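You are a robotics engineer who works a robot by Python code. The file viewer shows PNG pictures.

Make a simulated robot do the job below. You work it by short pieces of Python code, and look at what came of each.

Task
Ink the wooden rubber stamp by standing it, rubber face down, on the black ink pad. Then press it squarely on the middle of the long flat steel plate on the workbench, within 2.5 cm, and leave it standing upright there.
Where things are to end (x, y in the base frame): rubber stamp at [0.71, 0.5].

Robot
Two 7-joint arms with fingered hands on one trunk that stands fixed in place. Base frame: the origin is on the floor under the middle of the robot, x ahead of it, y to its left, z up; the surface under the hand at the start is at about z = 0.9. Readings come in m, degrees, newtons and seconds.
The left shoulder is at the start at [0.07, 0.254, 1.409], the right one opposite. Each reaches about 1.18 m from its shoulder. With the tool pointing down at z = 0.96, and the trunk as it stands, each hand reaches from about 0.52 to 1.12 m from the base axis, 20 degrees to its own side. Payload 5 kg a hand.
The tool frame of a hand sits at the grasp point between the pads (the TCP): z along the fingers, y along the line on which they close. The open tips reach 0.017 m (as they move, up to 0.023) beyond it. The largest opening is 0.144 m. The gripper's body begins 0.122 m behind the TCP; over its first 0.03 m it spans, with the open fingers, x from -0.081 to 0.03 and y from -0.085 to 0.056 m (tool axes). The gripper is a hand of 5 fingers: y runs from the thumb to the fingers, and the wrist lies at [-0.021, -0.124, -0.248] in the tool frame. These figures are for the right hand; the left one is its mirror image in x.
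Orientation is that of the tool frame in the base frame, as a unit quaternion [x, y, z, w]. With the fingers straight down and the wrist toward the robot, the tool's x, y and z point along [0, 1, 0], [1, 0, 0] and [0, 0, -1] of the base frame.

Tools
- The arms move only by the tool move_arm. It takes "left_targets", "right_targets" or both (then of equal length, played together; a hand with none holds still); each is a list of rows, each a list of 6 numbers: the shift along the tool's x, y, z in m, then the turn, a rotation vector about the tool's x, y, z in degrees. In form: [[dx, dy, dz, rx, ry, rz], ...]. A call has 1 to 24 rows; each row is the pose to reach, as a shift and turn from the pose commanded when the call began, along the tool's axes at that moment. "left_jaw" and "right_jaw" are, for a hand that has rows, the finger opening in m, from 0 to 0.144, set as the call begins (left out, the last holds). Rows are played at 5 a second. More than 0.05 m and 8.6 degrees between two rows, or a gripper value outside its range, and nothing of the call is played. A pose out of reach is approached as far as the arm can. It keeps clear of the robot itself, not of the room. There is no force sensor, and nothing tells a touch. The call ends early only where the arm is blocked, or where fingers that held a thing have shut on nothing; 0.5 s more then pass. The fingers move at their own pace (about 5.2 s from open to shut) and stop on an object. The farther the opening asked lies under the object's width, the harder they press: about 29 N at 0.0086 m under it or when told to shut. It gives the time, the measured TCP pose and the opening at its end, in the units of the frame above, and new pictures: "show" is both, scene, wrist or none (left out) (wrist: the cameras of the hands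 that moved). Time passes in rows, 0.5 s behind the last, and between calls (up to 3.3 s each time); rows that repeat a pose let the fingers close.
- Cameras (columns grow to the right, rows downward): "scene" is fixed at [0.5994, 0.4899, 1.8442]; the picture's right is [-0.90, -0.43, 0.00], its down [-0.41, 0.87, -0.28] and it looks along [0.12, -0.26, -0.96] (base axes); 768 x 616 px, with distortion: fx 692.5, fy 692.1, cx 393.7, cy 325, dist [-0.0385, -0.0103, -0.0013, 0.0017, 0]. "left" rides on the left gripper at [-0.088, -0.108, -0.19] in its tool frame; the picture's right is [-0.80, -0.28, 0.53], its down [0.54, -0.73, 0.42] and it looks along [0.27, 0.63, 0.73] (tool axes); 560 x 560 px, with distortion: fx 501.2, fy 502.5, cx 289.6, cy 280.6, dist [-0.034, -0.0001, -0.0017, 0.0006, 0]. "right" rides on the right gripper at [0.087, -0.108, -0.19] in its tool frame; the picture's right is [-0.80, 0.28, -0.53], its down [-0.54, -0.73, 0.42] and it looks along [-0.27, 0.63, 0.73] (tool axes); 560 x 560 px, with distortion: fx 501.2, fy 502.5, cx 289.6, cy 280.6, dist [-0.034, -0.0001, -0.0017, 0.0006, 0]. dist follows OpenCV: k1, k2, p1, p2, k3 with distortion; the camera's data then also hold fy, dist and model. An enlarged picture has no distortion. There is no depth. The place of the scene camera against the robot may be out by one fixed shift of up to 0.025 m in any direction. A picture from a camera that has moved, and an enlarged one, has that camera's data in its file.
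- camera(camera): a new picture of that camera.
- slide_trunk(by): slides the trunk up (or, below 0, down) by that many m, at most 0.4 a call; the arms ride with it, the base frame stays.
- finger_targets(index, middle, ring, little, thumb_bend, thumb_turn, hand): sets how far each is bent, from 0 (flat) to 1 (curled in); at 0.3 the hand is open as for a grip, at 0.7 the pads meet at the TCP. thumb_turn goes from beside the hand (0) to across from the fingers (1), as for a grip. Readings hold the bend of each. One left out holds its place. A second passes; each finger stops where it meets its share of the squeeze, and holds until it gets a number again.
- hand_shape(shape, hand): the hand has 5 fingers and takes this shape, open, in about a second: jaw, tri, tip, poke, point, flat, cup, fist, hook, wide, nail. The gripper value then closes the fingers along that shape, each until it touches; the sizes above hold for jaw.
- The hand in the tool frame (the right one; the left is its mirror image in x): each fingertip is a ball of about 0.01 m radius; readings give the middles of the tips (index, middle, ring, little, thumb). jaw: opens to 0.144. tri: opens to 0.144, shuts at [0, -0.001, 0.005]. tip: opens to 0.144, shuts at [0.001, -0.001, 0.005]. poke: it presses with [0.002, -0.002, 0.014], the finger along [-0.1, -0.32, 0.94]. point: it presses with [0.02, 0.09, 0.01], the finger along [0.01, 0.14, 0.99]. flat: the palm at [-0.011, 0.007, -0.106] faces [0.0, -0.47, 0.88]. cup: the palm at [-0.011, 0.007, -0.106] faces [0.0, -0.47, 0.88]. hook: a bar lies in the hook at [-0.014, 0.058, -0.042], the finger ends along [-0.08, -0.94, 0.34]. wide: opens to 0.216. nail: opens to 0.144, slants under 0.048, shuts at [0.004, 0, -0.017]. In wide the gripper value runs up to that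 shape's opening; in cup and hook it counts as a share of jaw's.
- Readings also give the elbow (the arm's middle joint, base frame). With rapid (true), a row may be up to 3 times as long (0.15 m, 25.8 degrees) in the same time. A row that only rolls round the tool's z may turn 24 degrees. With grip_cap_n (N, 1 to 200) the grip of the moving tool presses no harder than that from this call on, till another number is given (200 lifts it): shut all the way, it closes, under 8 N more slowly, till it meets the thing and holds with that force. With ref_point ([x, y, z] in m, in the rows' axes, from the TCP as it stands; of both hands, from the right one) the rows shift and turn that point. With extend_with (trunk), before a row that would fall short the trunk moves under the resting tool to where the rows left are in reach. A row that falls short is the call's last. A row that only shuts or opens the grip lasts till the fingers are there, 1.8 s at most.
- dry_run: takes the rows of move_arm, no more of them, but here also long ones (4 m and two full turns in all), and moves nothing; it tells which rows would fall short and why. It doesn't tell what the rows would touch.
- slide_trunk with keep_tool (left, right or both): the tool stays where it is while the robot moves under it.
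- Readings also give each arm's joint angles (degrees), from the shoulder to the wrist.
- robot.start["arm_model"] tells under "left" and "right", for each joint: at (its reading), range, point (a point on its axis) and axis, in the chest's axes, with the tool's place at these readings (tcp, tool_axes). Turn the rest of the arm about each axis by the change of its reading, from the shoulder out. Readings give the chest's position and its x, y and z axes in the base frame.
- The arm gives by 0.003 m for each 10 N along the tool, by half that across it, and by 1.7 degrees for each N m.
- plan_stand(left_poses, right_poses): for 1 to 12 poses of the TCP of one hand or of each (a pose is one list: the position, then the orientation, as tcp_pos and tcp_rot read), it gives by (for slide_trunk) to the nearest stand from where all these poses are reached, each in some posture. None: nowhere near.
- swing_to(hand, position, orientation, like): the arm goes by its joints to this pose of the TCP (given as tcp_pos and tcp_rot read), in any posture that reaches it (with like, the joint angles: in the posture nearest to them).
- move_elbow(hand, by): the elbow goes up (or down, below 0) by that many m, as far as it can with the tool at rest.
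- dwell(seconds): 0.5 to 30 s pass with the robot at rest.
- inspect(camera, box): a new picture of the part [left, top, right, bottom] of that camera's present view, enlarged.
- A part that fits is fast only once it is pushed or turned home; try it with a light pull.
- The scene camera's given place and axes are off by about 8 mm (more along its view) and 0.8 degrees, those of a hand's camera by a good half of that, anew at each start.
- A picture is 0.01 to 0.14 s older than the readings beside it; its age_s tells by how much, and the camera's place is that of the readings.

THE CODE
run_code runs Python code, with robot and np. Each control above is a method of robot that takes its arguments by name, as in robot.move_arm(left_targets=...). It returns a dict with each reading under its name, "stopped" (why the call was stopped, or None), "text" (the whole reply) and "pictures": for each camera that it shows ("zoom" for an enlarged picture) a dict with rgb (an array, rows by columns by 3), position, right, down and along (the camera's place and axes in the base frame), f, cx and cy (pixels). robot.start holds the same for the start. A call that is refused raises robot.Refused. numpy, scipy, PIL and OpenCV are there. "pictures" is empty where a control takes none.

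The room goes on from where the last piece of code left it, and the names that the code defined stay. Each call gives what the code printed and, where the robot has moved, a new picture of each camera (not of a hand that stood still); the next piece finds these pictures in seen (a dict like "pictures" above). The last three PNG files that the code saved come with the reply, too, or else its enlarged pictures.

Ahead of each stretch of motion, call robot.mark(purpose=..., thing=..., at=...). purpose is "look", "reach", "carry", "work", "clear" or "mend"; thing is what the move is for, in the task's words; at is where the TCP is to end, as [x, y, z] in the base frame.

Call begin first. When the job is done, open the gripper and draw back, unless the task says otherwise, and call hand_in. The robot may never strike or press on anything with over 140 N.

Request:
begin()

```text
The code runs in /workdir/runs/start0.
time: 0.0
left_tcp_pos: [0.3759, 0.5219, 1.084]
left_tcp_rot: [0.707, 0.707, -0.001, 0.0]
left_grip_width: 0.1434
left_shape: jaw
left_bend: [0.3, 0.3, 0.3, 0.3, 0.3, 0.97]
left_fingertips: [[-0.0085, 0.0804, 0.0046], [0.0155, 0.0822, 0.0065], [0.0384, 0.0828, 0.0001], [0.0611, 0.0801, -0.026], [0.0001, -0.0829, 0.0035]]
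left_joint angles: [-36.8, 37.5, 53.9, 144.2, 61.4, -85.8, 6.8]
left_elbow: [-0.1247, 0.5603, 1.1139]
right_tcp_pos: [0.833, 0.0028, 1.0913]
right_tcp_rot: [0.708, 0.707, -0.001, 0.0]
right_grip_width: 0.1439
right_shape: jaw
right_bend: [0.3, 0.3, 0.3, 0.3, 0.3, 0.97]
right_fingertips: [[0.0093, 0.0813, 0.0046], [-0.016, 0.0823, 0.0055], [-0.0389, 0.0835, 0.0001], [-0.0609, 0.0806, -0.0259], [0.0001, -0.0829, 0.0029]]
right_joint angles: [49.5, 7.3, -39.6, 91.5, 13.5, -96.3, 39.8]
right_elbow: [0.4432, -0.2919, 1.1264]
trunk travel left (down, up): [-0.506, 0.434]
chest position: [0.0056, 0.0032, 1.4078]
chest axes: [[1.0, -0.0004, -0.0038], [0.0004, 1.0, -0.0022], [0.0038, 0.0022, 1.0]]
at 0 s; pictures: scene, right, left
```

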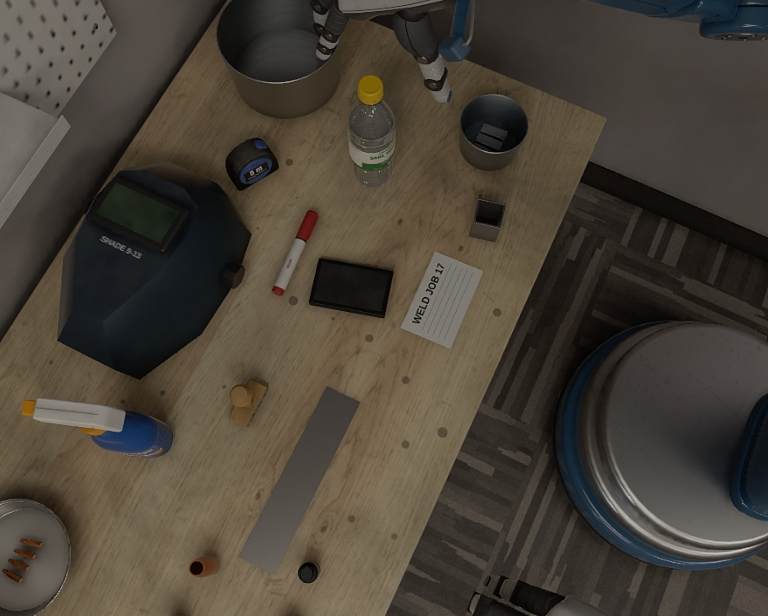

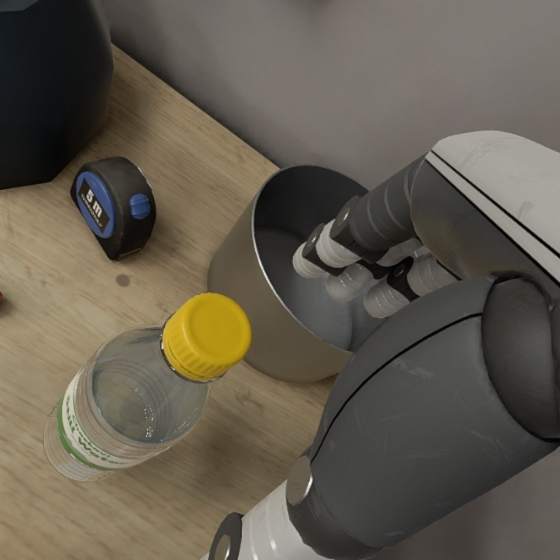

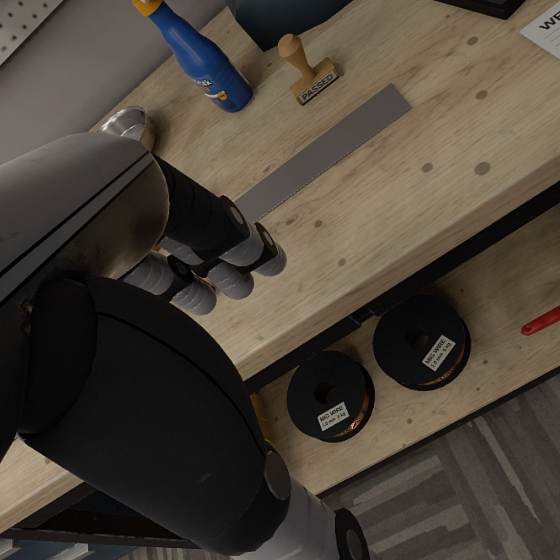

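```python
import cv2, json
from PIL import Image
s=robot.start
print(s.keys())
for k,p in s['pictures'].items():
    print(k,{a:(b if a!='rgb' else b.shape) for a,b in p.items()})
z1=robot.inspect(camera='scene',box=[195,350,305,450])
z2=robot.inspect(camera='left',box=[255,15,365,125])
z3=robot.inspect(camera='scene',box=[295,230,415,340])
for z in (z1,z2,z3):
    p=z['pictures']['zoom']; print({a:(b if a!='rgb' else b.shape) for a,b in p.items()})
print(s['arm_model'])
```

```text
dict_keys(['stopped', 'text', 'time', 'left_tcp_pos', 'left_tcp_rot', 'left_grip_width', 'left_shape', 'left_bend', 'left_fingertips', 'left_joint angles', 'left_elbow', 'right_tcp_pos', 'right_tcp_rot', 'right_grip_width', 'right_shape', 'right_bend', 'right_fingertips', 'right_joint angles', 'right_elbow', 'trunk travel left (down, up)', 'chest position', 'chest axes', 'pictures', 'arm_model'])
scene {'position': array([0.5994, 0.4899, 1.8442]), 'right': array([-0.9035, -0.4285,  0.    ]), 'down': array([-0.4111,  0.8668, -0.2822]), 'along': array([ 0.1209, -0.255 , -0.9594]), 'f': 692.5, 'cx': 393.7, 'cy': 325.0, 'fy': 692.1, 'dist': array([-0.0385, -0.0103, -0.0013,  0.0017,  0.    ]), 'model': 'radial', 'age_s': 0.023, 'rgb': (616, 768, 3)}
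right {'position': array([0.7265, 0.0913, 1.2807]), 'right': array([ 0.284 , -0.7956,  0.5351]), 'down': array([-0.727 , -0.5426, -0.4209]), 'along': array([ 0.6252, -0.2694, -0.7325]), 'f': 501.2, 'cx': 289.6, 'cy': 280.6, 'fy': 502.5, 'dist': array([-0.034 , -0.0001, -0.0017,  0.0006,  0.    ]), 'model': 'radial', 'age_s': 0.039, 'rgb': (560, 560, 3)}
left {'position': array([0.268 , 0.4347, 1.2745]), 'right': array([-0.2851, -0.7967, -0.5329]), 'down': array([-0.7267,  0.5423, -0.4218]), 'along': array([ 0.625 ,  0.267 , -0.7335]), 'f': 501.2, 'cx': 289.6, 'cy': 280.6, 'fy': 502.5, 'dist': array([-0.034 , -0.0001, -0.0017,  0.0006,  0.    ]), 'model': 'radial', 'age_s': 0.031, 'rgb': (560, 560, 3)}
{'position': array([0.5994, 0.4899, 1.8442]), 'right': array([-0.9035, -0.4285,  0.    ]), 'down': array([-0.4111,  0.8668, -0.2822]), 'along': array([ 0.1209, -0.255 , -0.9594]), 'f': 4218.7, 'cx': 1263.9, 'cy': -152.7, 'age_s': 0.023, 'rgb': (614, 768, 3)}
{'position': array([0.268 , 0.4347, 1.2745]), 'right': array([-0.2851, -0.7967, -0.5329]), 'down': array([-0.7267,  0.5423, -0.4218]), 'along': array([ 0.625 ,  0.267 , -0.7335]), 'f': 2517.8, 'cx': 176.9, 'cy': 1340.9, 'age_s': 0.031, 'rgb': (560, 560, 3)}
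{'position': array([0.5994, 0.4899, 1.8442]), 'right': array([-0.9035, -0.4285,  0.    ]), 'down': array([-0.4111,  0.8668, -0.2822]), 'along': array([ 0.1209, -0.255 , -0.9594]), 'f': 3859.9, 'cx': 600.2, 'cy': 530.3, 'age_s': 0.023, 'rgb': (614, 768, 3)}
{'left': {'at': [-36.8, 37.5, 53.9, 144.23, 61.38, -85.79, 6.8], 'range': [[-66.0, 170.0], [-23.0, 147.0], [-147.0, 147.0], [2.0, 144.0], [-164.0, 164.0], [-115.0, 115.0], [-172.0, 172.0]], 'point': [[0.0647, 0.1687, 0.001], [0.0647, 0.2507, 0.0012], [-0.0017, 0.3363, -0.088], [-0.1297, 0.5587, -0.2947], [-0.0026, 0.5729, -0.2316], [0.2417, 0.5376, -0.0723], [0.2751, 0.5377, -0.116]], 'axis': [[0.0, -1.0, -0.0022], [0.803, 0.0013, -0.5959], [0.4728, -0.6101, 0.6358], [0.4351, -0.4658, -0.7705], [-0.8315, 0.1203, -0.5423], [-0.0947, -0.9927, -0.075], [-0.6068, -0.0022, 0.7948]], 'slides': [False, False, False, False, False, False, False], 'tcp': [0.3675, 0.517, -0.3198], 'tool_axes': [[0.0005, 1.0, 0.0032], [1.0, -0.0005, 0.0063], [0.0063, 0.0031, -1.0]]}, 'right': {'at': [49.53, 7.29, -39.61, 91.45, 13.54, -96.32, 39.79], 'range': [[-66.0, 170.0], [-23.0, 147.0], [-147.0, 147.0], [2.0, 144.0], [-164.0, 164.0], [-115.0, 115.0], [-172.0, 172.0]], 'point': [[0.0647, -0.1747, 0.0003], [0.0647, -0.2568, 0.0001], [0.1709, -0.2744, -0.0899], [0.4386, -0.2933, -0.2811], [0.5404, -0.2095, -0.2267], [0.6991, -0.0232, -0.0642], [0.7325, -0.0231, -0.1079]], 'axis': [[0.0, -1.0, -0.0022], [-0.6462, 0.0016, -0.7632], [0.757, -0.1256, -0.6412], [0.3373, -0.7654, 0.5481], [0.5403, 0.6342, 0.5531], [0.5084, -0.7698, 0.386], [0.607, 0.0025, -0.7947]], 'slides': [False, False, False, False, False, False, False], 'tcp': [0.825, -0.0011, -0.3115], 'tool_axes': [[0.0002, 1.0, 0.0032], [1.0, -0.0002, 0.0065], [0.0065, 0.0032, -1.0]]}}
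at 0 s; pictures: 002_zoom.png, 003_zoom.png, 004_zoom.png
```

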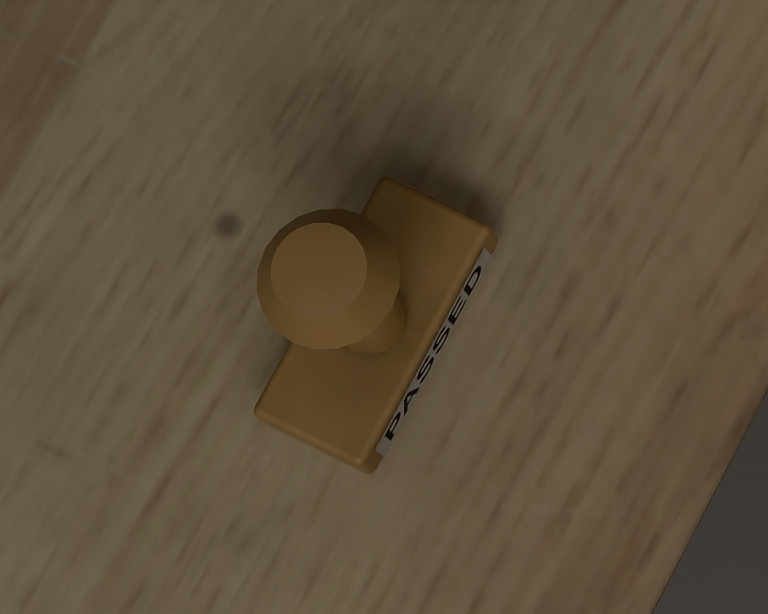

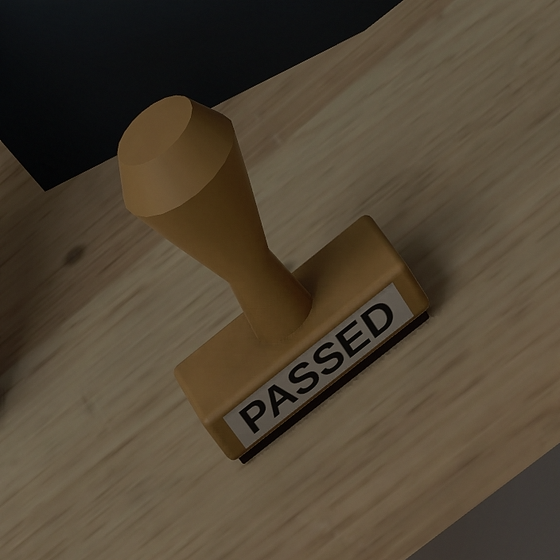

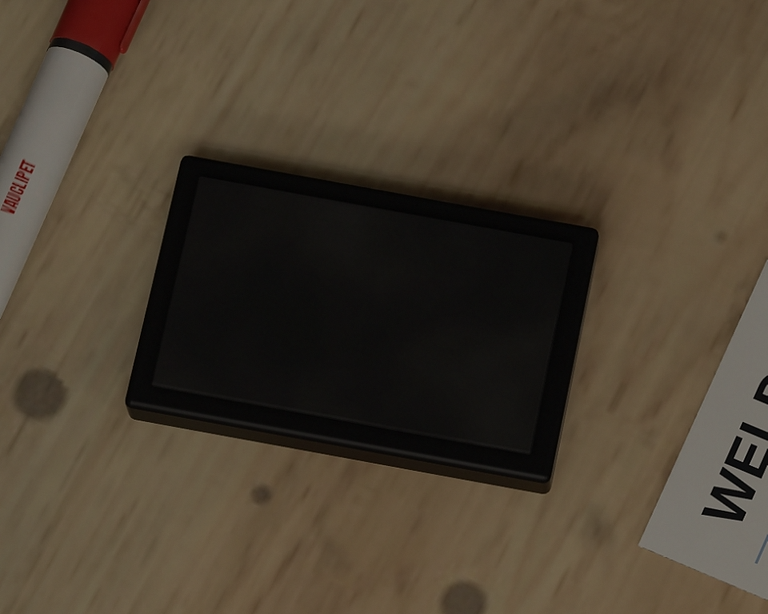

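```python
from scipy.spatial.transform import Rotation as Rot
np.set_printoptions(precision=4,suppress=True)
def ray(p,u,v):
    if 'dist' in p and p.get('dist') is not None:
        K=np.array([[p['f'],0,p['cx']],[0,p.get('fy',p['f']),p['cy']],[0,0,1]])
        x,y=cv2.undistortPoints(np.array([[[u,v]]],float),K,np.array(p['dist'],float))[0,0]
    else:
        x,y=(u-p['cx'])/p['f'],(v-p['cy'])/p['f']
    d=np.array(p['right'])*x+np.array(p['down'])*y+np.array(p['along'])
    return np.array(p['position'],float),d/np.linalg.norm(d)
def onz(p,u,v,z):
    o,d=ray(p,u,v); return o+d*(z-o[2])/d[2]
def tri(*rays):
    A=np.zeros((3,3));b=np.zeros(3)
    for o,d in rays:
        M=np.eye(3)-np.outer(d,d);A+=M;b+=M@o
    X=np.linalg.solve(A,b)
    return X,[round(float(np.linalg.norm(np.cross(X-o,d))),4) for o,d in rays]
def proj(p,X):
    X=np.atleast_2d(X)-np.array(p['position'])
    c=np.stack([X@p['right'],X@p['down'],X@p['along']],1)
    K=np.array([[p['f'],0,p['cx']],[0,p.get('fy',p['f']),p['cy']],[0,0,1]])
    uv,_=cv2.projectPoints(c,np.zeros(3),np.zeros(3),K,np.array(p.get('dist',np.zeros(5)),float))
    return uv[:,0]
S0=s['pictures']['scene'];L0=s['pictures']['left'];R0=s['pictures']['right']
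Z1=z1['pictures']['zoom'];Z2=z2['pictures']['zoom'];Z3=z3['pictures']['zoom']
print('knob top',tri(ray(Z1,319,269),ray(Z2,155,131)))
print('blk a',tri(ray(Z1,385,177),ray(Z2,367,214)))
print('blk b',tri(ray(Z1,492,230),ray(Z2,404,266)))
print('blk c',tri(ray(Z1,364,466),ray(Z2,207,423)))
print('blk d',tri(ray(Z1,254,412),ray(Z2,175,370)))
print('plate c1',tri(ray(S0,329,387),ray(L0,392,83)))
print('plate c2',tri(ray(S0,360,402),ray(L0,412,107)))
print('spot',tri(ray(S0,442.5,432.5),ray(L0,482,168.5)))
print('spot',tri(ray(S0,405.5,444),ray(L0,427,167.5)))
print('spot',tri(ray(S0,406,380),ray(L0,481.5,94)))
print('spot',tri(ray(S0,351,519),ray(L0,318,224)))
print('spot',tri(ray(S0,365.5,535.5),ray(L0,342,262)))
for u,v in [(329,387),(360,402),(272,574),(239,558)]: print(onz(S0,u,v,0.9))
z4=robot.inspect(camera='scene',box=[190,370,410,600]);Z4=z4['pictures']['zoom']
z5=robot.inspect(camera='left',box=[360,0,560,200]);Z5=z5['pictures']['zoom']
z6=robot.inspect(camera='scene',box=[300,260,520,460]);Z6=z6['pictures']['zoom']
```

```text
knob top (array([0.8508, 0.434 , 0.9616]), [0.0087, 0.0087])
blk a (array([0.8657, 0.4036, 0.8991]), [0.008, 0.008])
blk b (array([0.8379, 0.4039, 0.8986]), [0.008, 0.008])
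blk c (array([0.8375, 0.4643, 0.8992]), [0.0088, 0.0088])
blk d (array([0.8657, 0.4643, 0.8991]), [0.009, 0.009])
plate c1 (array([0.7641, 0.3632, 0.8823]), [0.0072, 0.0072])
plate c2 (array([0.7157, 0.3629, 0.877 ]), [0.0072, 0.0072])
spot (array([0.5932, 0.3505, 0.8698]), [0.0065, 0.0065])
spot (array([0.6327, 0.3888, 0.8727]), [0.0078, 0.0078])
spot (array([0.6713, 0.3043, 0.8743]), [0.0057, 0.0057])
spot (array([0.6542, 0.5143, 0.8764]), [0.01, 0.01])
spot (array([0.6294, 0.523 , 0.8269]), [0.0065, 0.0065])
[0.761  0.3584 0.9   ]
[0.7129 0.3588 0.9   ]
[0.7168 0.6105 0.9   ]
[0.765  0.6117 0.9   ]
at 0 s; pictures: 005_zoom.png, 006_zoom.png, 007_zoom.png
```

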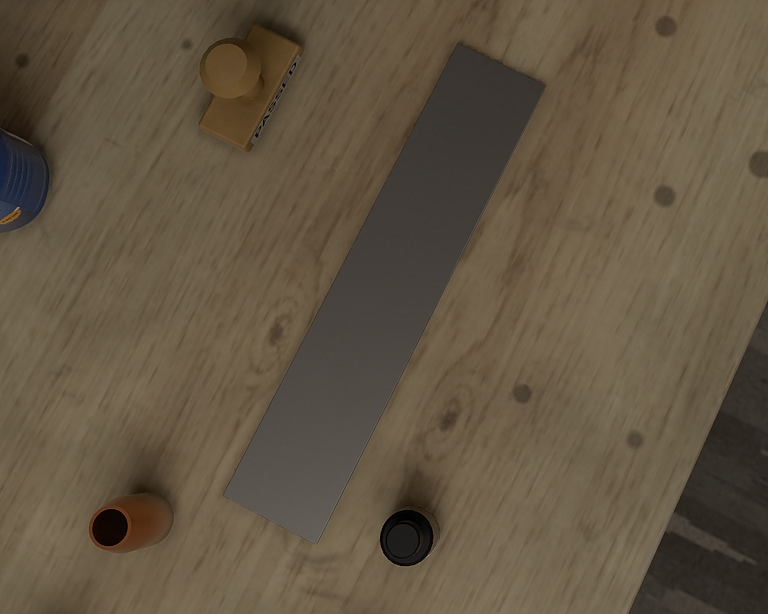

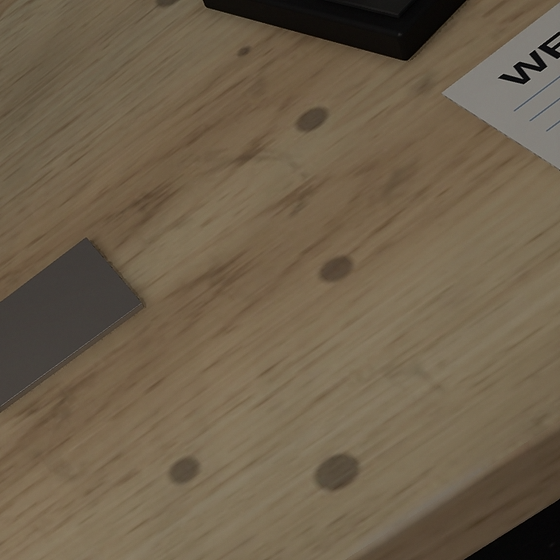

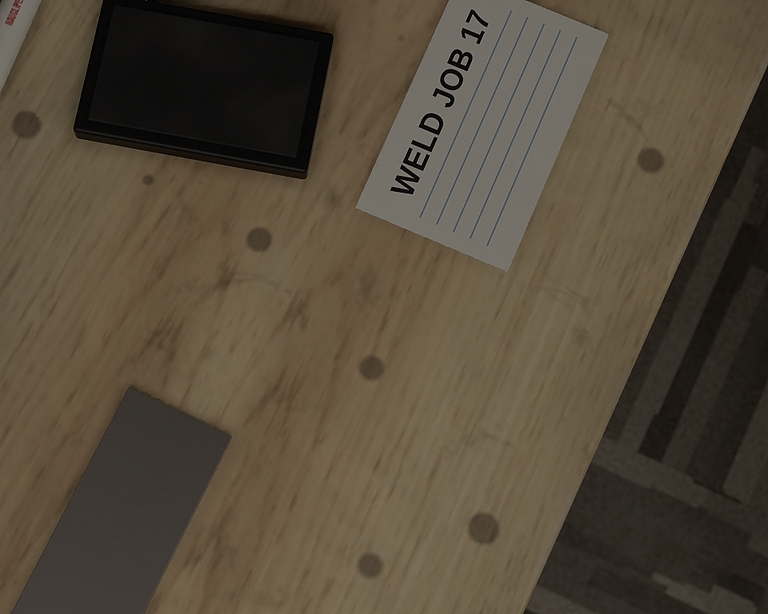

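```python
def ortho(p,x0,x1,y0,y1,z,res=0.001):
    xs=np.arange(x1,x0,-res);ys=np.arange(y1,y0,-res)
    X,Y=np.meshgrid(xs,ys,indexing='ij')
    P=np.stack([X.ravel(),Y.ravel(),np.full(X.size,z)],1)
    Q=P-np.array(p['position'])
    c=np.stack([Q@p['right'],Q@p['down'],Q@p['along']],1)
    x=c[:,0]/c[:,2];y=c[:,1]/c[:,2]
    k=p.get('dist',np.zeros(5));r2=x*x+y*y
    rad=1+k[0]*r2+k[1]*r2*r2
    xd=x*rad+2*k[2]*x*y+k[3]*(r2+2*x*x);yd=y*rad+k[2]*(r2+2*y*y)+2*k[3]*x*y
    u=xd*p['f']+p['cx'];v=yd*p.get('fy',p['f'])+p['cy']
    bad=(c[:,2]<=0)|(r2>1.5);u[bad]=-10;v[bad]=-10
    U=u.reshape(X.shape).astype(np.float32);V=v.reshape(X.shape).astype(np.float32)
    return cv2.remap(p['rgb'],U,V,cv2.INTER_LINEAR),U,V
a,_,_=ortho(S0,0.5,1.15,-0.1,0.8,0.9);b,_,_=ortho(L0,0.5,1.15,-0.1,0.8,0.9);c,_,_=ortho(R0,0.5,1.15,-0.1,0.8,0.9)
Image.fromarray(a).save('oa.png');Image.fromarray(b).save('ob.png');Image.fromarray(c).save('oc.png')
pairs=[((259,239),(312,120)),((371,368),(336,268.5)),((483,528),(337,471.5)),((370,565),(184.5,470)),((148,180),(244,51)),((356,208),(442,92))]
for A,B in pairs:
    print(onz(Z6,*A,0.9),onz(Z5,*B,0.9),onz(Z5,*B,0.9)-onz(Z6,*A,0.9))
for A in [(459,41),(546,84),(318,543),(223,495)]: print(onz(Z4,*A,0.903))
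for B in [(87,238),(143,303)]: print(onz(Z5,*B,0.903))
```

```text
[0.7416 0.2711 0.9   ] [0.7159 0.2867 0.9   ] [-0.0257  0.0156  0.    ]
[0.6692 0.3039 0.9   ] [0.6442 0.3186 0.9   ] [-0.0249  0.0147  0.    ]
[0.5936 0.3481 0.9   ] [0.5684 0.3626 0.9   ] [-0.0252  0.0145  0.    ]
[0.632  0.3843 0.9   ] [0.6068 0.3991 0.9   ] [-0.0252  0.0148  0.    ]
[0.8007 0.2676 0.9   ] [0.7754 0.283  0.9   ] [-0.0254  0.0154  0.    ]
[0.7075 0.2384 0.9   ] [0.6855 0.2525 0.9   ] [-0.022   0.0141  0.    ]
[0.7636 0.3581 0.903 ]
[0.7122 0.3589 0.903 ]
[0.7131 0.609  0.903 ]
[0.7657 0.6094 0.903 ]
[0.7373 0.3744 0.903 ]
[0.6861 0.3743 0.903 ]
at 0 s; pictures: oa.png, ob.png, oc.png
```

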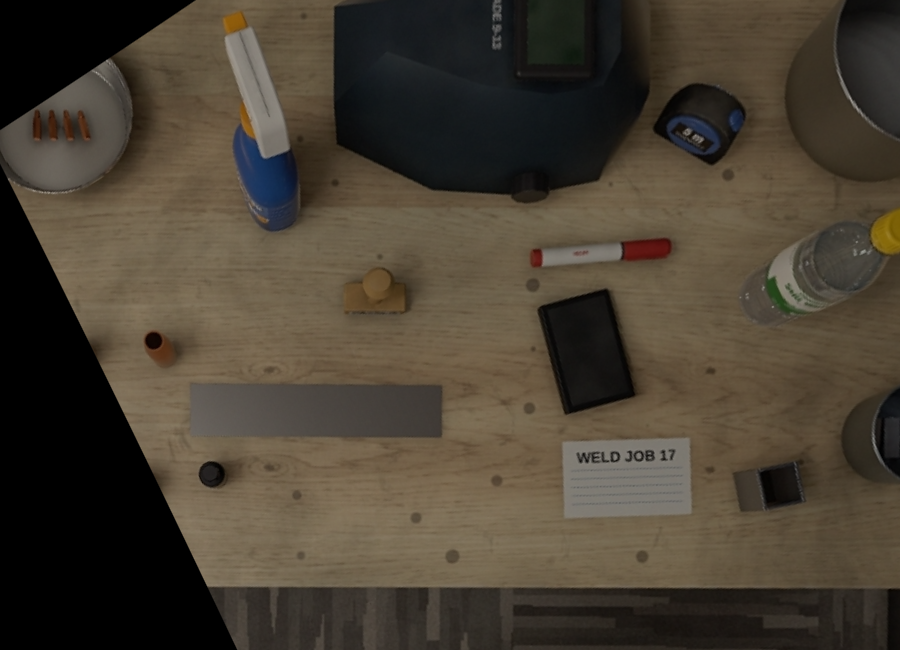

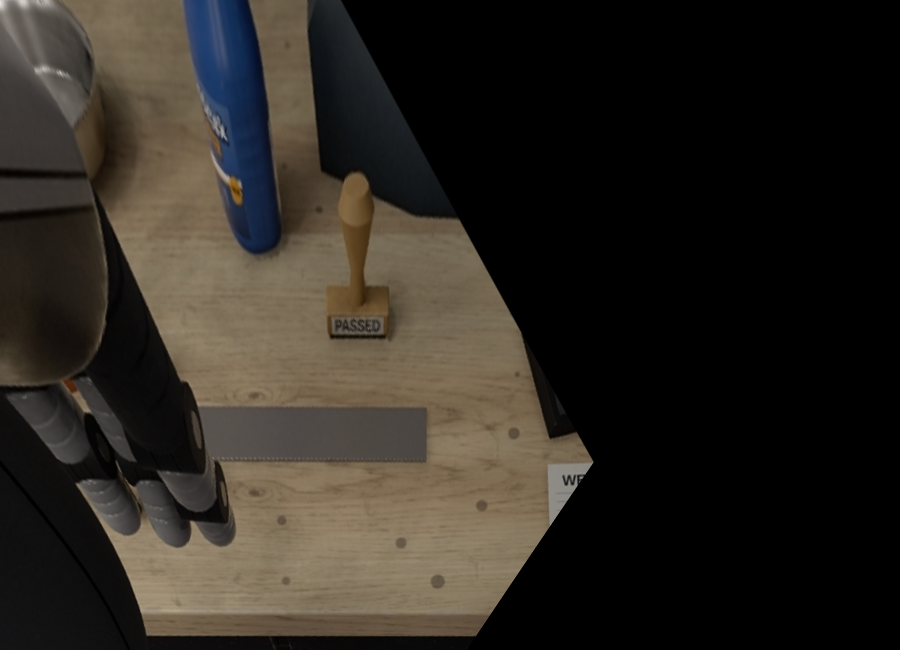

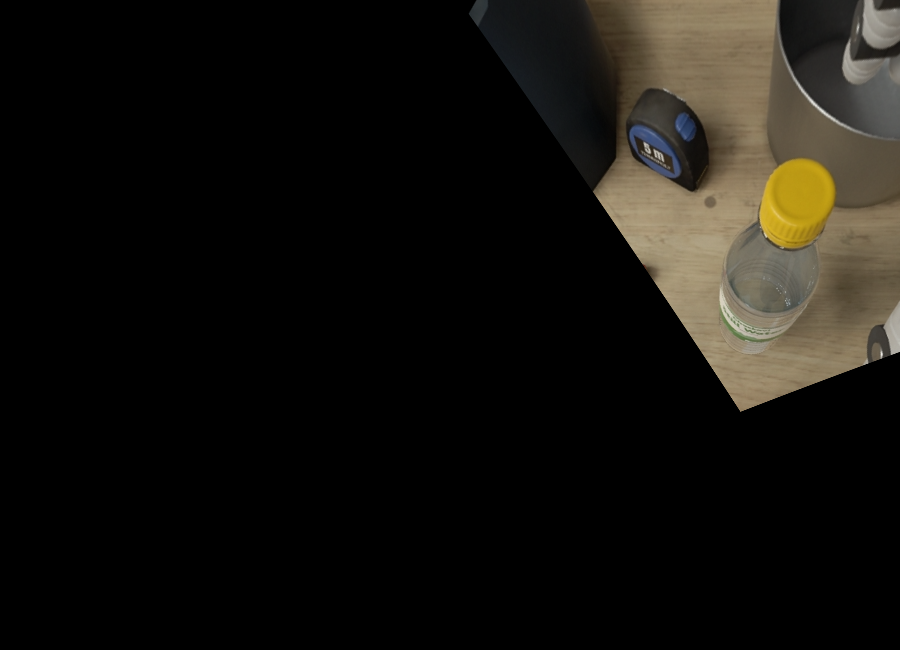

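```python
def sh(p,d=(-0.0257,0.0158,0)):
    q=dict(p);q['position']=np.array(p['position'])+d;return q
print('knob top',tri(ray(sh(Z1),319,269),ray(Z2,155,131)))
for A,B in [((385,177),(367,214)),((492,230),(404,266)),((364,466),(207,423)),((254,412),(175,370))]:
    print(tri(ray(sh(Z1),*A),ray(Z2,*B)))
print('rubber bottom',onz(Z2,242,465,0.9),onz(Z2,430,317,0.9))
ax=np.array([0.826,0.4425])
def prof(p,u,v,ax):
    o,d=ray(p,u,v);t=((ax-o[:2])@d[:2])/(d[:2]@d[:2]);X=o+t*d
    return round(float(np.linalg.norm(X[:2]-ax)),4),round(float(X[2]),4)
for uv in [(120,160),(189,99),(131,210),(232,122),(230,284),(269,249),(253,335),(311,292)]: print(uv,prof(Z2,*uv,ax))
for z in (0.912,0.916):
    P=np.array([onz(sh(Z3),u,v,z) for u,v in [(198,177),(572,242),(531,453),(152,385)]]);print(P,P.mean(0),np.degrees(np.arctan2(*(P[0]-P[1])[[1,0]])),np.linalg.norm(P[0]-P[1]),np.linalg.norm(P[2]-P[1]))
print('felt corner',tri(ray(sh(Z3),531,453),ray(Z5,400,14)))
print('case corner top',tri(ray(sh(Z3),550,478),ray(Z5,404,35)))
print('case corner bot',tri(ray(sh(Z3),549,493),ray(Z5,408,60)))
z7=robot.inspect(camera='left',box=[110,0,290,180]);Z7=z7['pictures']['zoom']
z8=robot.inspect(camera='scene',box=[0,350,200,510]);Z8=z8['pictures']['zoom']
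z9=robot.inspect(camera='left',box=[450,0,540,90]);Z9=z9['pictures']['zoom']
def Rh(h):
    c,s_=np.cos(np.radians(h)),np.sin(np.radians(h))
    return Rot.from_matrix(np.array([[-s_,c,0],[c,s_,0],[0,0,-1]]).T)
cur_p=np.array(s['left_tcp_pos']);cur_R=Rot.from_quat(s['left_tcp_rot'])
def row(p,R,p0=None,R0_=None):
    p0=cur_p if p0 is None else p0;R0_=cur_R if R0_ is None else R0_
    return [float(x) for x in np.r_[R0_.inv().apply(np.array(p)-p0),(R0_.inv()*R).as_rotvec(degrees=True)]]
for h in (-30,0,45,60,74):
    rows=[row([0.826,0.442,1.06],Rh(h)),row([0.826,0.442,0.97],Rh(h)),row([0.826,0.442,1.03],Rh(h)),row([0.771,0.232,1.03],Rh(h-74)),row([0.771,0.232,0.985],Rh(h-74)),row([0.771,0.232,1.03],Rh(h-74)),row([0.71,0.5,1.03],Rh(h)),row([0.71,0.5,0.97],Rh(h))]
    print(h,robot.dry_run(left_targets=rows)['text'])
```

```text
knob top (array([0.8217, 0.4422, 0.9762]), [0.0001, 0.0001])
(array([0.8354, 0.413 , 0.9171]), [0.0002, 0.0002])
(array([0.8079, 0.4133, 0.9174]), [0.0002, 0.0002])
(array([0.8084, 0.4715, 0.9172]), [0.0004, 0.0004])
(array([0.8362, 0.4716, 0.9165]), [0.0002, 0.0002])
rubber bottom [0.8108 0.4707 0.9   ] [0.8106 0.4142 0.9   ]
(120, 160) (0.0098, 0.9742)
(189, 99) (0.0103, 0.9745)
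(131, 210) (0.0143, 0.9631)
(232, 122) (0.0153, 0.9636)
(230, 284) (0.0058, 0.9318)
(269, 249) (0.0062, 0.9323)
(253, 335) (0.0084, 0.917)
(311, 292) (0.0086, 0.9161)
[[0.826  0.2164 0.912 ]
 [0.7309 0.1912 0.912 ]
 [0.7157 0.247  0.912 ]
 [0.8108 0.272  0.912 ]] [0.7708 0.2316 0.912 ] 14.883128241320138 0.09842990207744229 0.05786139414412095
[[0.8249 0.2177 0.916 ]
 [0.7302 0.1925 0.916 ]
 [0.7151 0.2481 0.916 ]
 [0.8098 0.273  0.916 ]] [0.77   0.2328 0.916 ] 14.883128241320149 0.0980075467799635 0.057613115259142963
felt corner (array([0.7152, 0.2476, 0.9155]), [0.0004, 0.0004])
case corner top (array([0.7085, 0.2507, 0.9121]), [0.0002, 0.0002])
case corner bot (array([0.7085, 0.2516, 0.9017]), [0.0003, 0.0003])
-30 every row is in reach
left fingertips at the last pose, as now bent (base frame): [[0.774, 0.45, 0.966], [0.788, 0.472, 0.965], [0.8, 0.491, 0.971], [0.809, 0.511, 0.997], [0.637, 0.54, 0.968]]
0 every row is in reach
left fingertips at the last pose, as now bent (base frame): [[0.79, 0.49, 0.966], [0.791, 0.515, 0.965], [0.792, 0.538, 0.971], [0.789, 0.56, 0.997], [0.626, 0.499, 0.968]]
45 every row is in reach
left fingertips at the last pose, as now bent (base frame): [[0.772, 0.55, 0.966], [0.755, 0.568, 0.965], [0.74, 0.585, 0.971], [0.722, 0.598, 0.997], [0.65, 0.44, 0.968]]
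60 every row is in reach
left fingertips at the last pose, as now bent (base frame): [[0.757, 0.564, 0.966], [0.736, 0.578, 0.965], [0.717, 0.59, 0.971], [0.696, 0.598, 0.997], [0.667, 0.427, 0.968]]
74 every row is in reach
left fingertips at the last pose, as now bent (base frame): [[0.74, 0.574, 0.966], [0.716, 0.582, 0.965], [0.694, 0.589, 0.971], [0.672, 0.592, 0.997], [0.686, 0.419, 0.968]]
at 0 s; pictures: scene, 008_zoom.png, 009_zoom.png, 010_zoom.png
```

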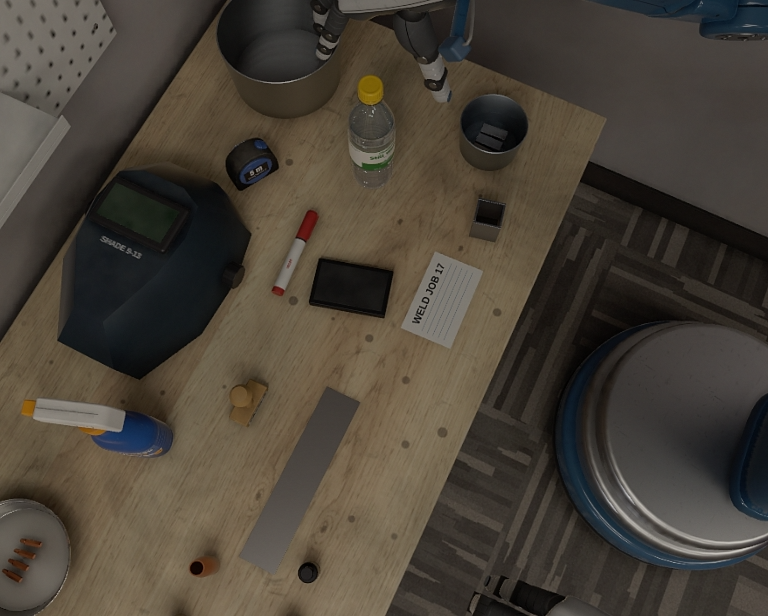

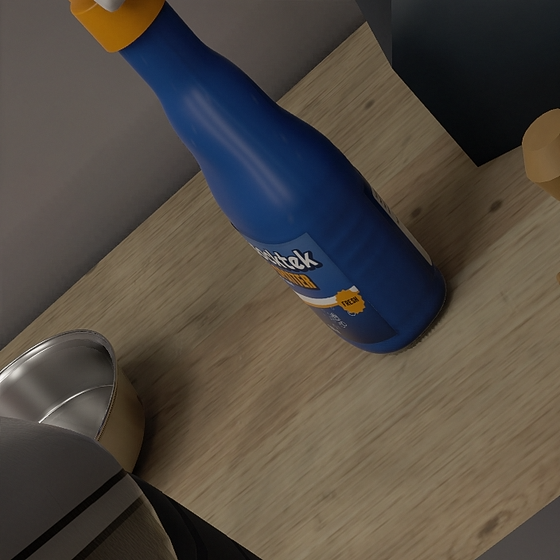

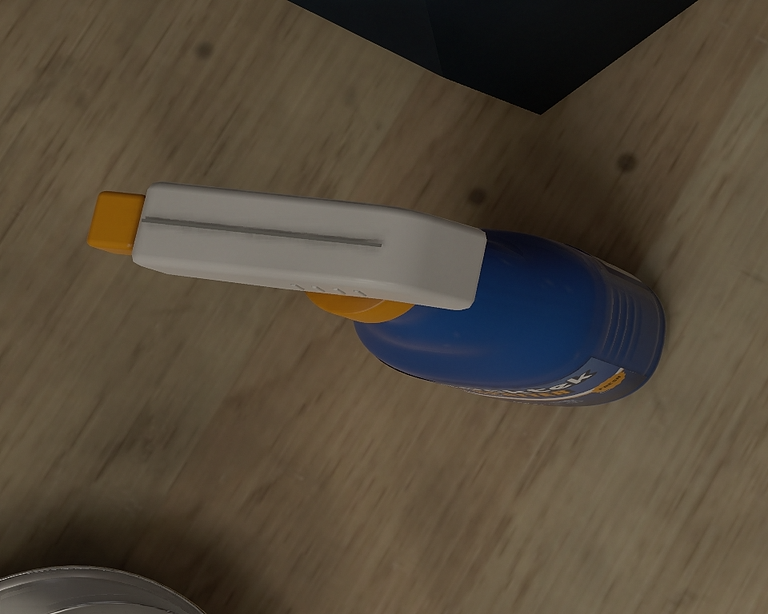

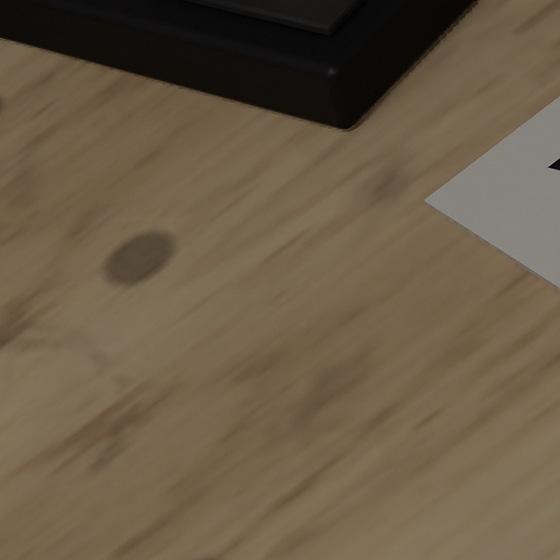

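```python
print('spray head rear',[onz(sh(Z8),485,232,z) for z in (1.09,1.13)],'body',onz(sh(Z8),665,310,0.91))
def ease(t): return 0.5-0.5*np.cos(np.pi*np.clip(t,0,1))
def play(poses,**kw):
    global cur_p,cur_R
    rows=[row(p,R) for p,R in poses]
    r=robot.move_arm(left_targets=rows,**kw)
    cur_p,cur_R=np.array(poses[-1][0],float),poses[-1][1]
    print('stopped',r['stopped'],'cmd',cur_p)
    for k in ('time','left_tcp_pos','left_tcp_rot','left_grip_width','left_bend','left_fingertips','left_joint angles','left_elbow'): print(k,r.get(k))
    return r
H=65
stamp=np.array([0.823,0.442,0])
off=Rh(H).apply([0.003,0.002,0])
hover=stamp-off+[0,0,1.025]
robot.mark(purpose='reach',thing='wooden rubber stamp',at=[float(x) for x in hover])
r=robot.hand_shape(shape='tri',hand='left');print(r['left_fingertips'],r['left_bend'])
p0=cur_p.copy();n=17;poses=[]
for i in range(1,n+1):
    t=i/n;e=ease(t)
    p=p0+(hover-p0)*e;p[2]=p0[2]+(hover[2]-p0[2])*e**2
    poses.append((p,Rh(H*ease(t/0.82))))
r1=play(poses,left_jaw=0.06,show='both')
```

```text
spray head rear [array([0.8944, 0.5221, 1.09  ]), array([0.8774, 0.5212, 1.13  ])] body [0.8967 0.5224 0.91  ]
[[-0.0126, 0.0809, 0.005], [0.0135, 0.082, 0.0057], [0.0358, -0.0107, -0.0747], [0.0524, -0.0134, -0.0781], [0.0001, -0.0829, 0.0035]] [0.31, 0.3, 0.94, 0.92, 0.31, 0.97]
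stopped None cmd [0.8249 0.4389 1.025 ]
time 5.8
left_tcp_pos [0.8231, 0.438, 1.025]
left_tcp_rot [0.216, 0.976, 0.001, 0.002]
left_grip_width 0.0605
left_bend [0.53, 0.54, 0.95, 0.96, 0.53, 1.0]
left_fingertips [[-0.0115, 0.0402, 0.0047], [0.0129, 0.0407, 0.0052], [0.035, -0.01, -0.078], [0.0507, -0.0115, -0.0868], [0.0003, -0.0414, 0.0035]]
left_joint angles [43.0, 33.0, -30.4, 89.5, 8.4, -108.5, 77.8]
left_elbow [0.365, 0.4932, 1.1372]
at 6 s; pictures: scene, left
```

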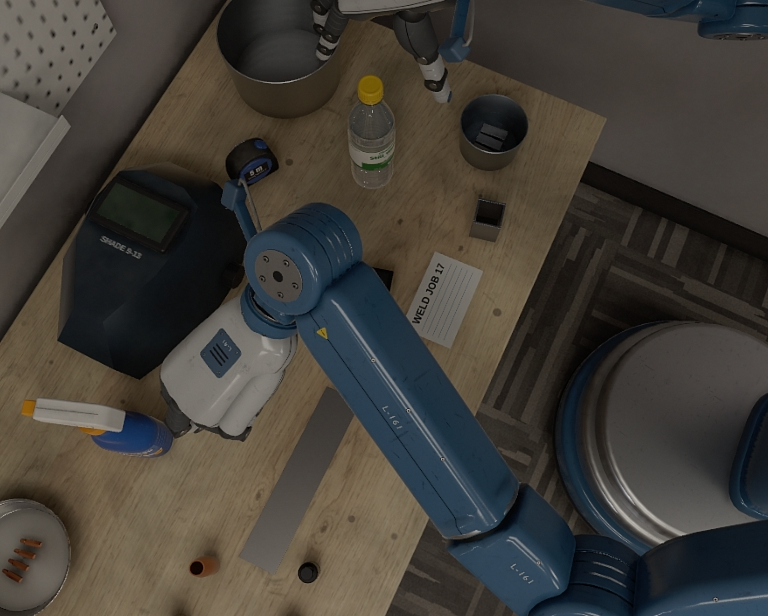

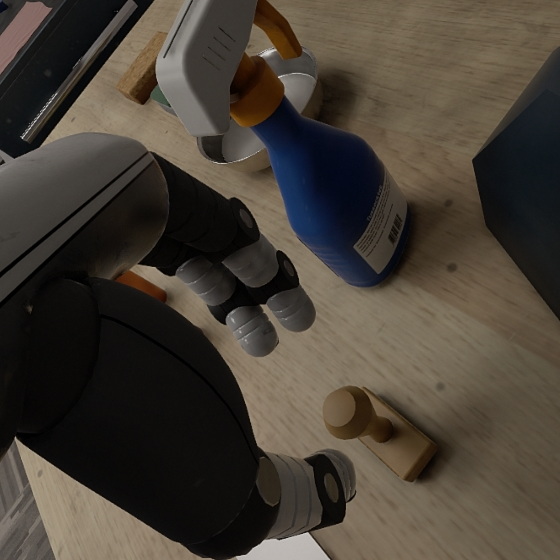

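```python
L1=seen['left'];S1=seen['scene']
print({a:b for a,b in L1.items() if a!='rgb'})
za=robot.inspect(camera='left',box=[305,355,465,515]);ZA=za['pictures']['zoom'];print(za['text'])
zb=robot.inspect(camera='left',box=[200,250,340,390]);ZB=zb['pictures']['zoom']
zc=robot.inspect(camera='left',box=[400,200,520,320]);ZC=zc['pictures']['zoom']
print(tri(ray(L1,338,408),ray(Z2,155,131)))
print(tri(ray(L1,338,408),ray(sh(Z1),319,269)))
print(onz(L1,440,386,0.9),onz(sh(Z1),227,225,0.9))
print(onz(L1,451.5,267.5,0.9),onz(sh(Z8),627,163,0.9),onz(Z7,496,205,0.9))
T=Rot.from_quat(r1['left_tcp_rot']).apply(r1['left_fingertips'])+r1['left_tcp_pos']
print(T,proj(L1,T))
```

```text
{'position': array([0.8565, 0.3023, 1.2148]), 'right': array([ 0.6041, -0.5924, -0.5329]), 'down': array([-0.7966, -0.4284, -0.4267]), 'along': array([ 0.0245,  0.6823, -0.7306]), 'f': 501.2, 'cx': 289.6, 'cy': 280.6, 'fy': 502.5, 'dist': array([-0.034 , -0.0001, -0.0017,  0.0006,  0.    ]), 'model': 'radial', 'age_s': 0.037}
3.44 times; it has an f, cx and cy of its own
(array([0.8243, 0.4419, 0.9746]), [0.0004, 0.0004])
(array([0.8234, 0.4422, 0.9725]), [0.0007, 0.0007])
[0.8689 0.4349 0.9   ] [0.8673 0.4366 0.9   ]
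[0.9415 0.4793 0.9   ] [0.9409 0.4813 0.9   ] [0.9397 0.4807 0.9   ]
[[0.8505 0.4696 1.0205]
 [0.8286 0.4803 1.0199]
 [0.7868 0.4436 1.1028]
 [0.7719 0.4489 1.1116]
 [0.8054 0.4006 1.0214]] [[291.2461 312.0515]
 [254.5075 336.1304]
 [103.3124 401.1389]
 [ 52.7739 419.6372]
 [323.1954 476.0294]]
at 6 s; pictures: 020_zoom.png, 021_zoom.png, 022_zoom.png
```

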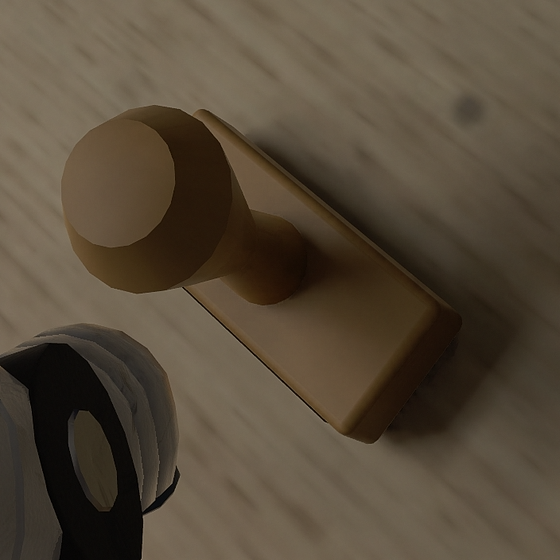

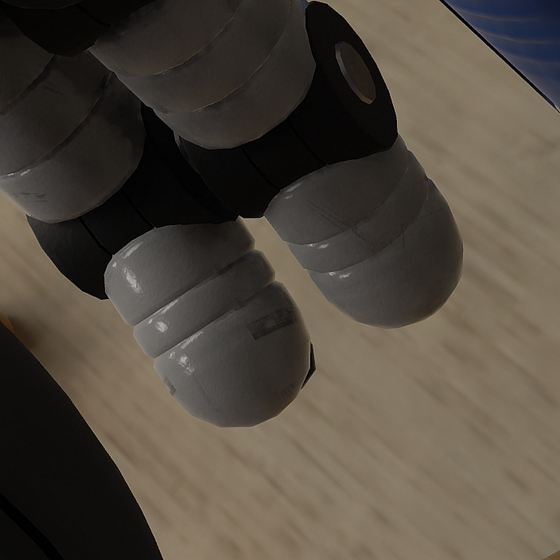

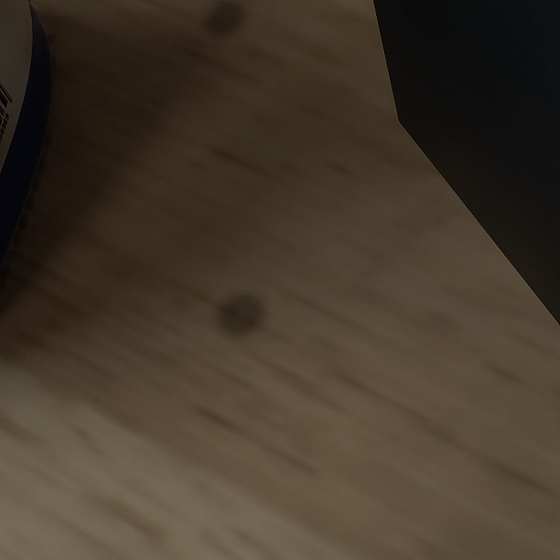

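```python
cur_p=np.array(r1['left_tcp_pos'],float)
stamp=np.array([0.8234,0.4425,0])
off=Rh(H).apply([0.0005,0.0015,0])
g=stamp-off+[0,0,0.9585]
def line(p1,h0,h1,n):
    p0=cur_p.copy()
    return [(p0+(np.array(p1)-p0)*ease(i/n),Rh(h0+(h1-h0)*ease(i/n))) for i in range(1,n+1)]
robot.mark(purpose='reach',thing='wooden rubber stamp',at=[float(x) for x in g])
r2=play(line(g,H,H,6),left_jaw=0.046,show='wrist')
Image.fromarray(r2['pictures']['left']['rgb']).save('pre.png')
r3=play([(g,Rh(H))],left_jaw=0.0,grip_cap_n=16,show='wrist')
zd=robot.inspect(camera='left',box=[200,290,420,510]);ZD=zd['pictures']['zoom']
Image.fromarray(ZD['rgb']).save('grip.png')
```

```text
stopped None cmd [0.8232 0.4409 0.9585]
time 7.4
left_tcp_pos [0.8241, 0.4407, 0.9592]
left_tcp_rot [0.216, 0.976, 0.001, 0.001]
left_grip_width 0.0441
left_bend [0.57, 0.57, 0.95, 0.96, 0.58, 1.0]
left_fingertips [[-0.0118, 0.0333, 0.005], [0.0126, 0.0331, 0.0059], [0.0354, -0.01, -0.0791], [0.052, -0.0116, -0.0887], [0.0005, -0.0345, 0.0049]]
left_joint angles [39.6, 32.4, -31.7, 86.0, 7.2, -102.6, 80.2]
left_elbow [0.3498, 0.4888, 1.1152]
stopped None cmd [0.8232 0.4409 0.9585]
time 9.3
left_tcp_pos [0.8241, 0.4409, 0.9595]
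left_tcp_rot [0.216, 0.976, 0.001, 0.002]
left_grip_width 0.0119
left_bend [0.66, 0.66, 0.99, 1.0, 0.66, 1.0]
left_fingertips [[-0.0118, 0.0154, 0.0064], [0.0126, 0.0173, 0.0062], [0.0345, -0.0103, -0.0857], [0.0507, -0.01, -0.0941], [-0.0016, -0.0188, 0.0039]]
left_joint angles [39.6, 32.4, -31.7, 86.0, 7.2, -102.6, 80.3]
left_elbow [0.3498, 0.4888, 1.1152]
at 9 s; pictures: scene, left, pre.png, grip.png
```

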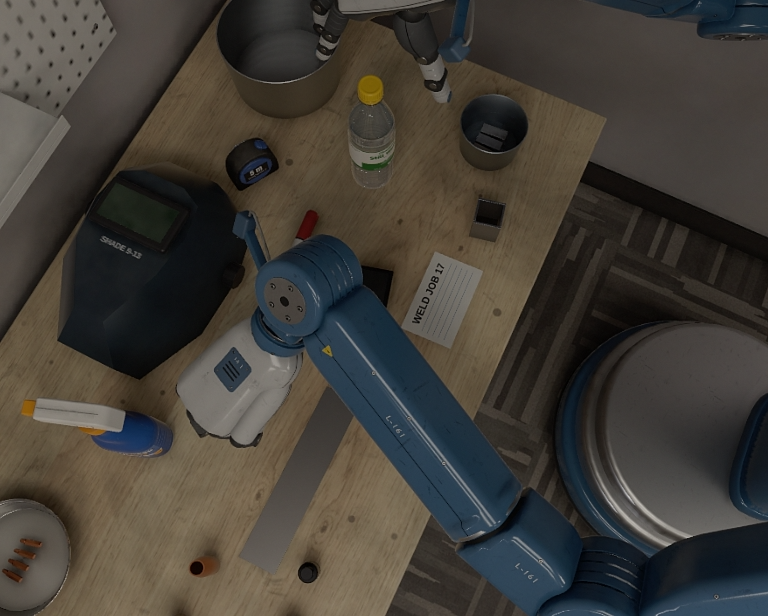

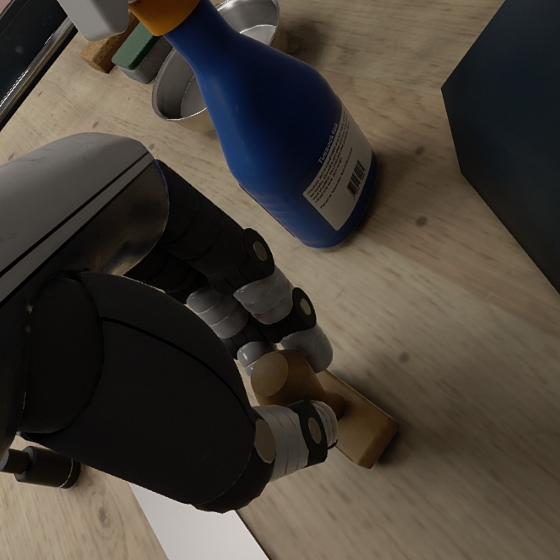

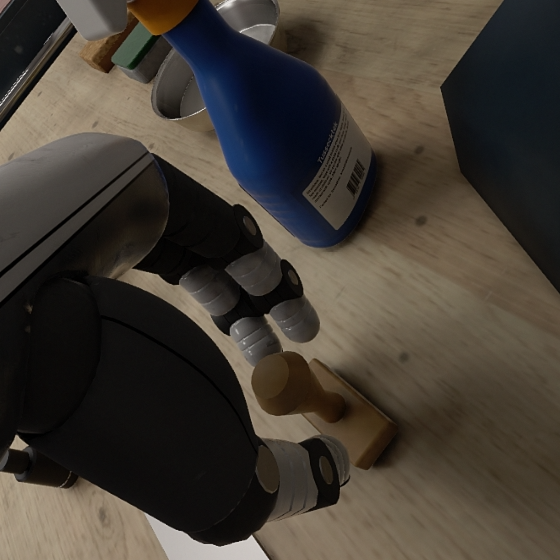

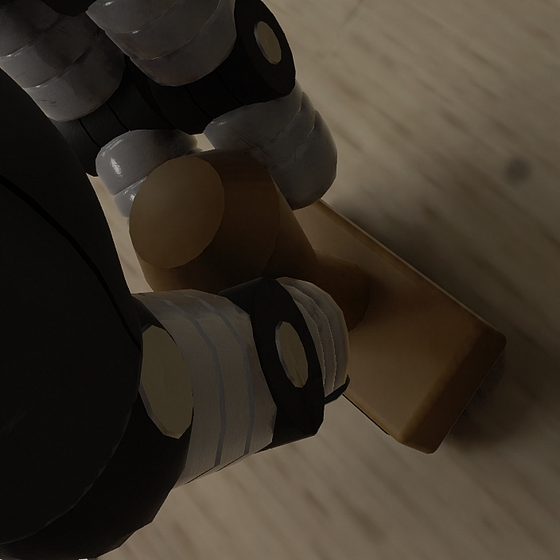

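```python
HP=H-75
pad=np.array([0.7705,0.2323,0])
in_hand=Rot.from_quat(r3['left_tcp_rot']).inv().apply(np.array([0.8234,0.4425,0.9])-r3['left_tcp_pos']);print(in_hand)
ih=in_hand*[1,1,0]
ph=pad-Rh(HP).apply(ih)+[0,0,0.997]
def arc(p1,h0,h1,ztop,n):
    p0=cur_p.copy();p1=np.array(p1,float)
    c=[p0,np.r_[p0[:2],ztop],np.r_[p0[:2],ztop],np.r_[p1[:2],ztop],np.r_[p1[:2],ztop],p1]
    from math import comb
    out=[]
    for i in range(1,n+1):
        t=0.5*(i/n)+0.5*ease(i/n)
        w=[comb(5,k)*t**k*(1-t)**(5-k) for k in range(6)]
        out.append((sum(a*b for a,b in zip(w,c)),Rh(h0+(h1-h0)*ease((i/n-0.15)/0.8))))
    return out
poses=arc(ph,H,HP,1.03,18)
print(np.array([p for p,_ in poses]))
robot.mark(purpose='carry',thing='wooden rubber stamp',at=[float(x) for x in ph])
r4=play(poses,show='both')
ze=robot.inspect(camera='left',box=[200,290,420,510]);ZE=ze['pictures']['zoom']
zf=robot.inspect(camera='left',box=[250,290,520,560]);ZF=zf['pictures']['zoom']
zg=robot.inspect(camera='scene',box=[280,210,420,340]);ZG=zg['pictures']['zoom']
```

```text
[0.0015 0.001  0.0595]
[[0.8232 0.4409 0.9691]
 [0.823  0.4403 0.9804]
 [0.8225 0.4381 0.9916]
 [0.8212 0.4331 1.0018]
 [0.8188 0.4237 1.0104]
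 [0.815  0.409  1.0172]
 [0.8098 0.3886 1.0221]
 [0.8033 0.3636 1.0252]
 [0.7962 0.336  1.0267]
 [0.7891 0.3083 1.027 ]
 [0.7827 0.2833 1.026 ]
 [0.7775 0.2629 1.024 ]
 [0.7737 0.2482 1.0209]
 [0.7713 0.2388 1.017 ]
 [0.77   0.2338 1.0123]
 [0.7694 0.2316 1.0071]
 [0.7693 0.231  1.0019]
 [0.7693 0.231  0.997 ]]
stopped None cmd [0.7693 0.231  0.997 ]
time 13.4
left_tcp_pos [0.77, 0.2303, 0.9981]
left_tcp_rot [0.767, 0.642, -0.001, 0.0]
left_grip_width 0.0063
left_bend [0.68, 0.71, 1.0, 1.0, 0.68, 1.0]
left_fingertips [[-0.013, 0.0119, 0.0065], [0.0133, 0.0069, 0.0029], [0.0357, -0.0056, -0.0927], [0.0531, -0.0082, -0.0998], [-0.0009, -0.0078, 0.0022]]
left_joint angles [37.7, 39.5, -39.0, 106.5, 35.4, -77.3, 31.7]
left_elbow [0.322, 0.531, 1.1294]
at 13 s; pictures: scene, left, 028_zoom.png, 029_zoom.png, 030_zoom.png
```

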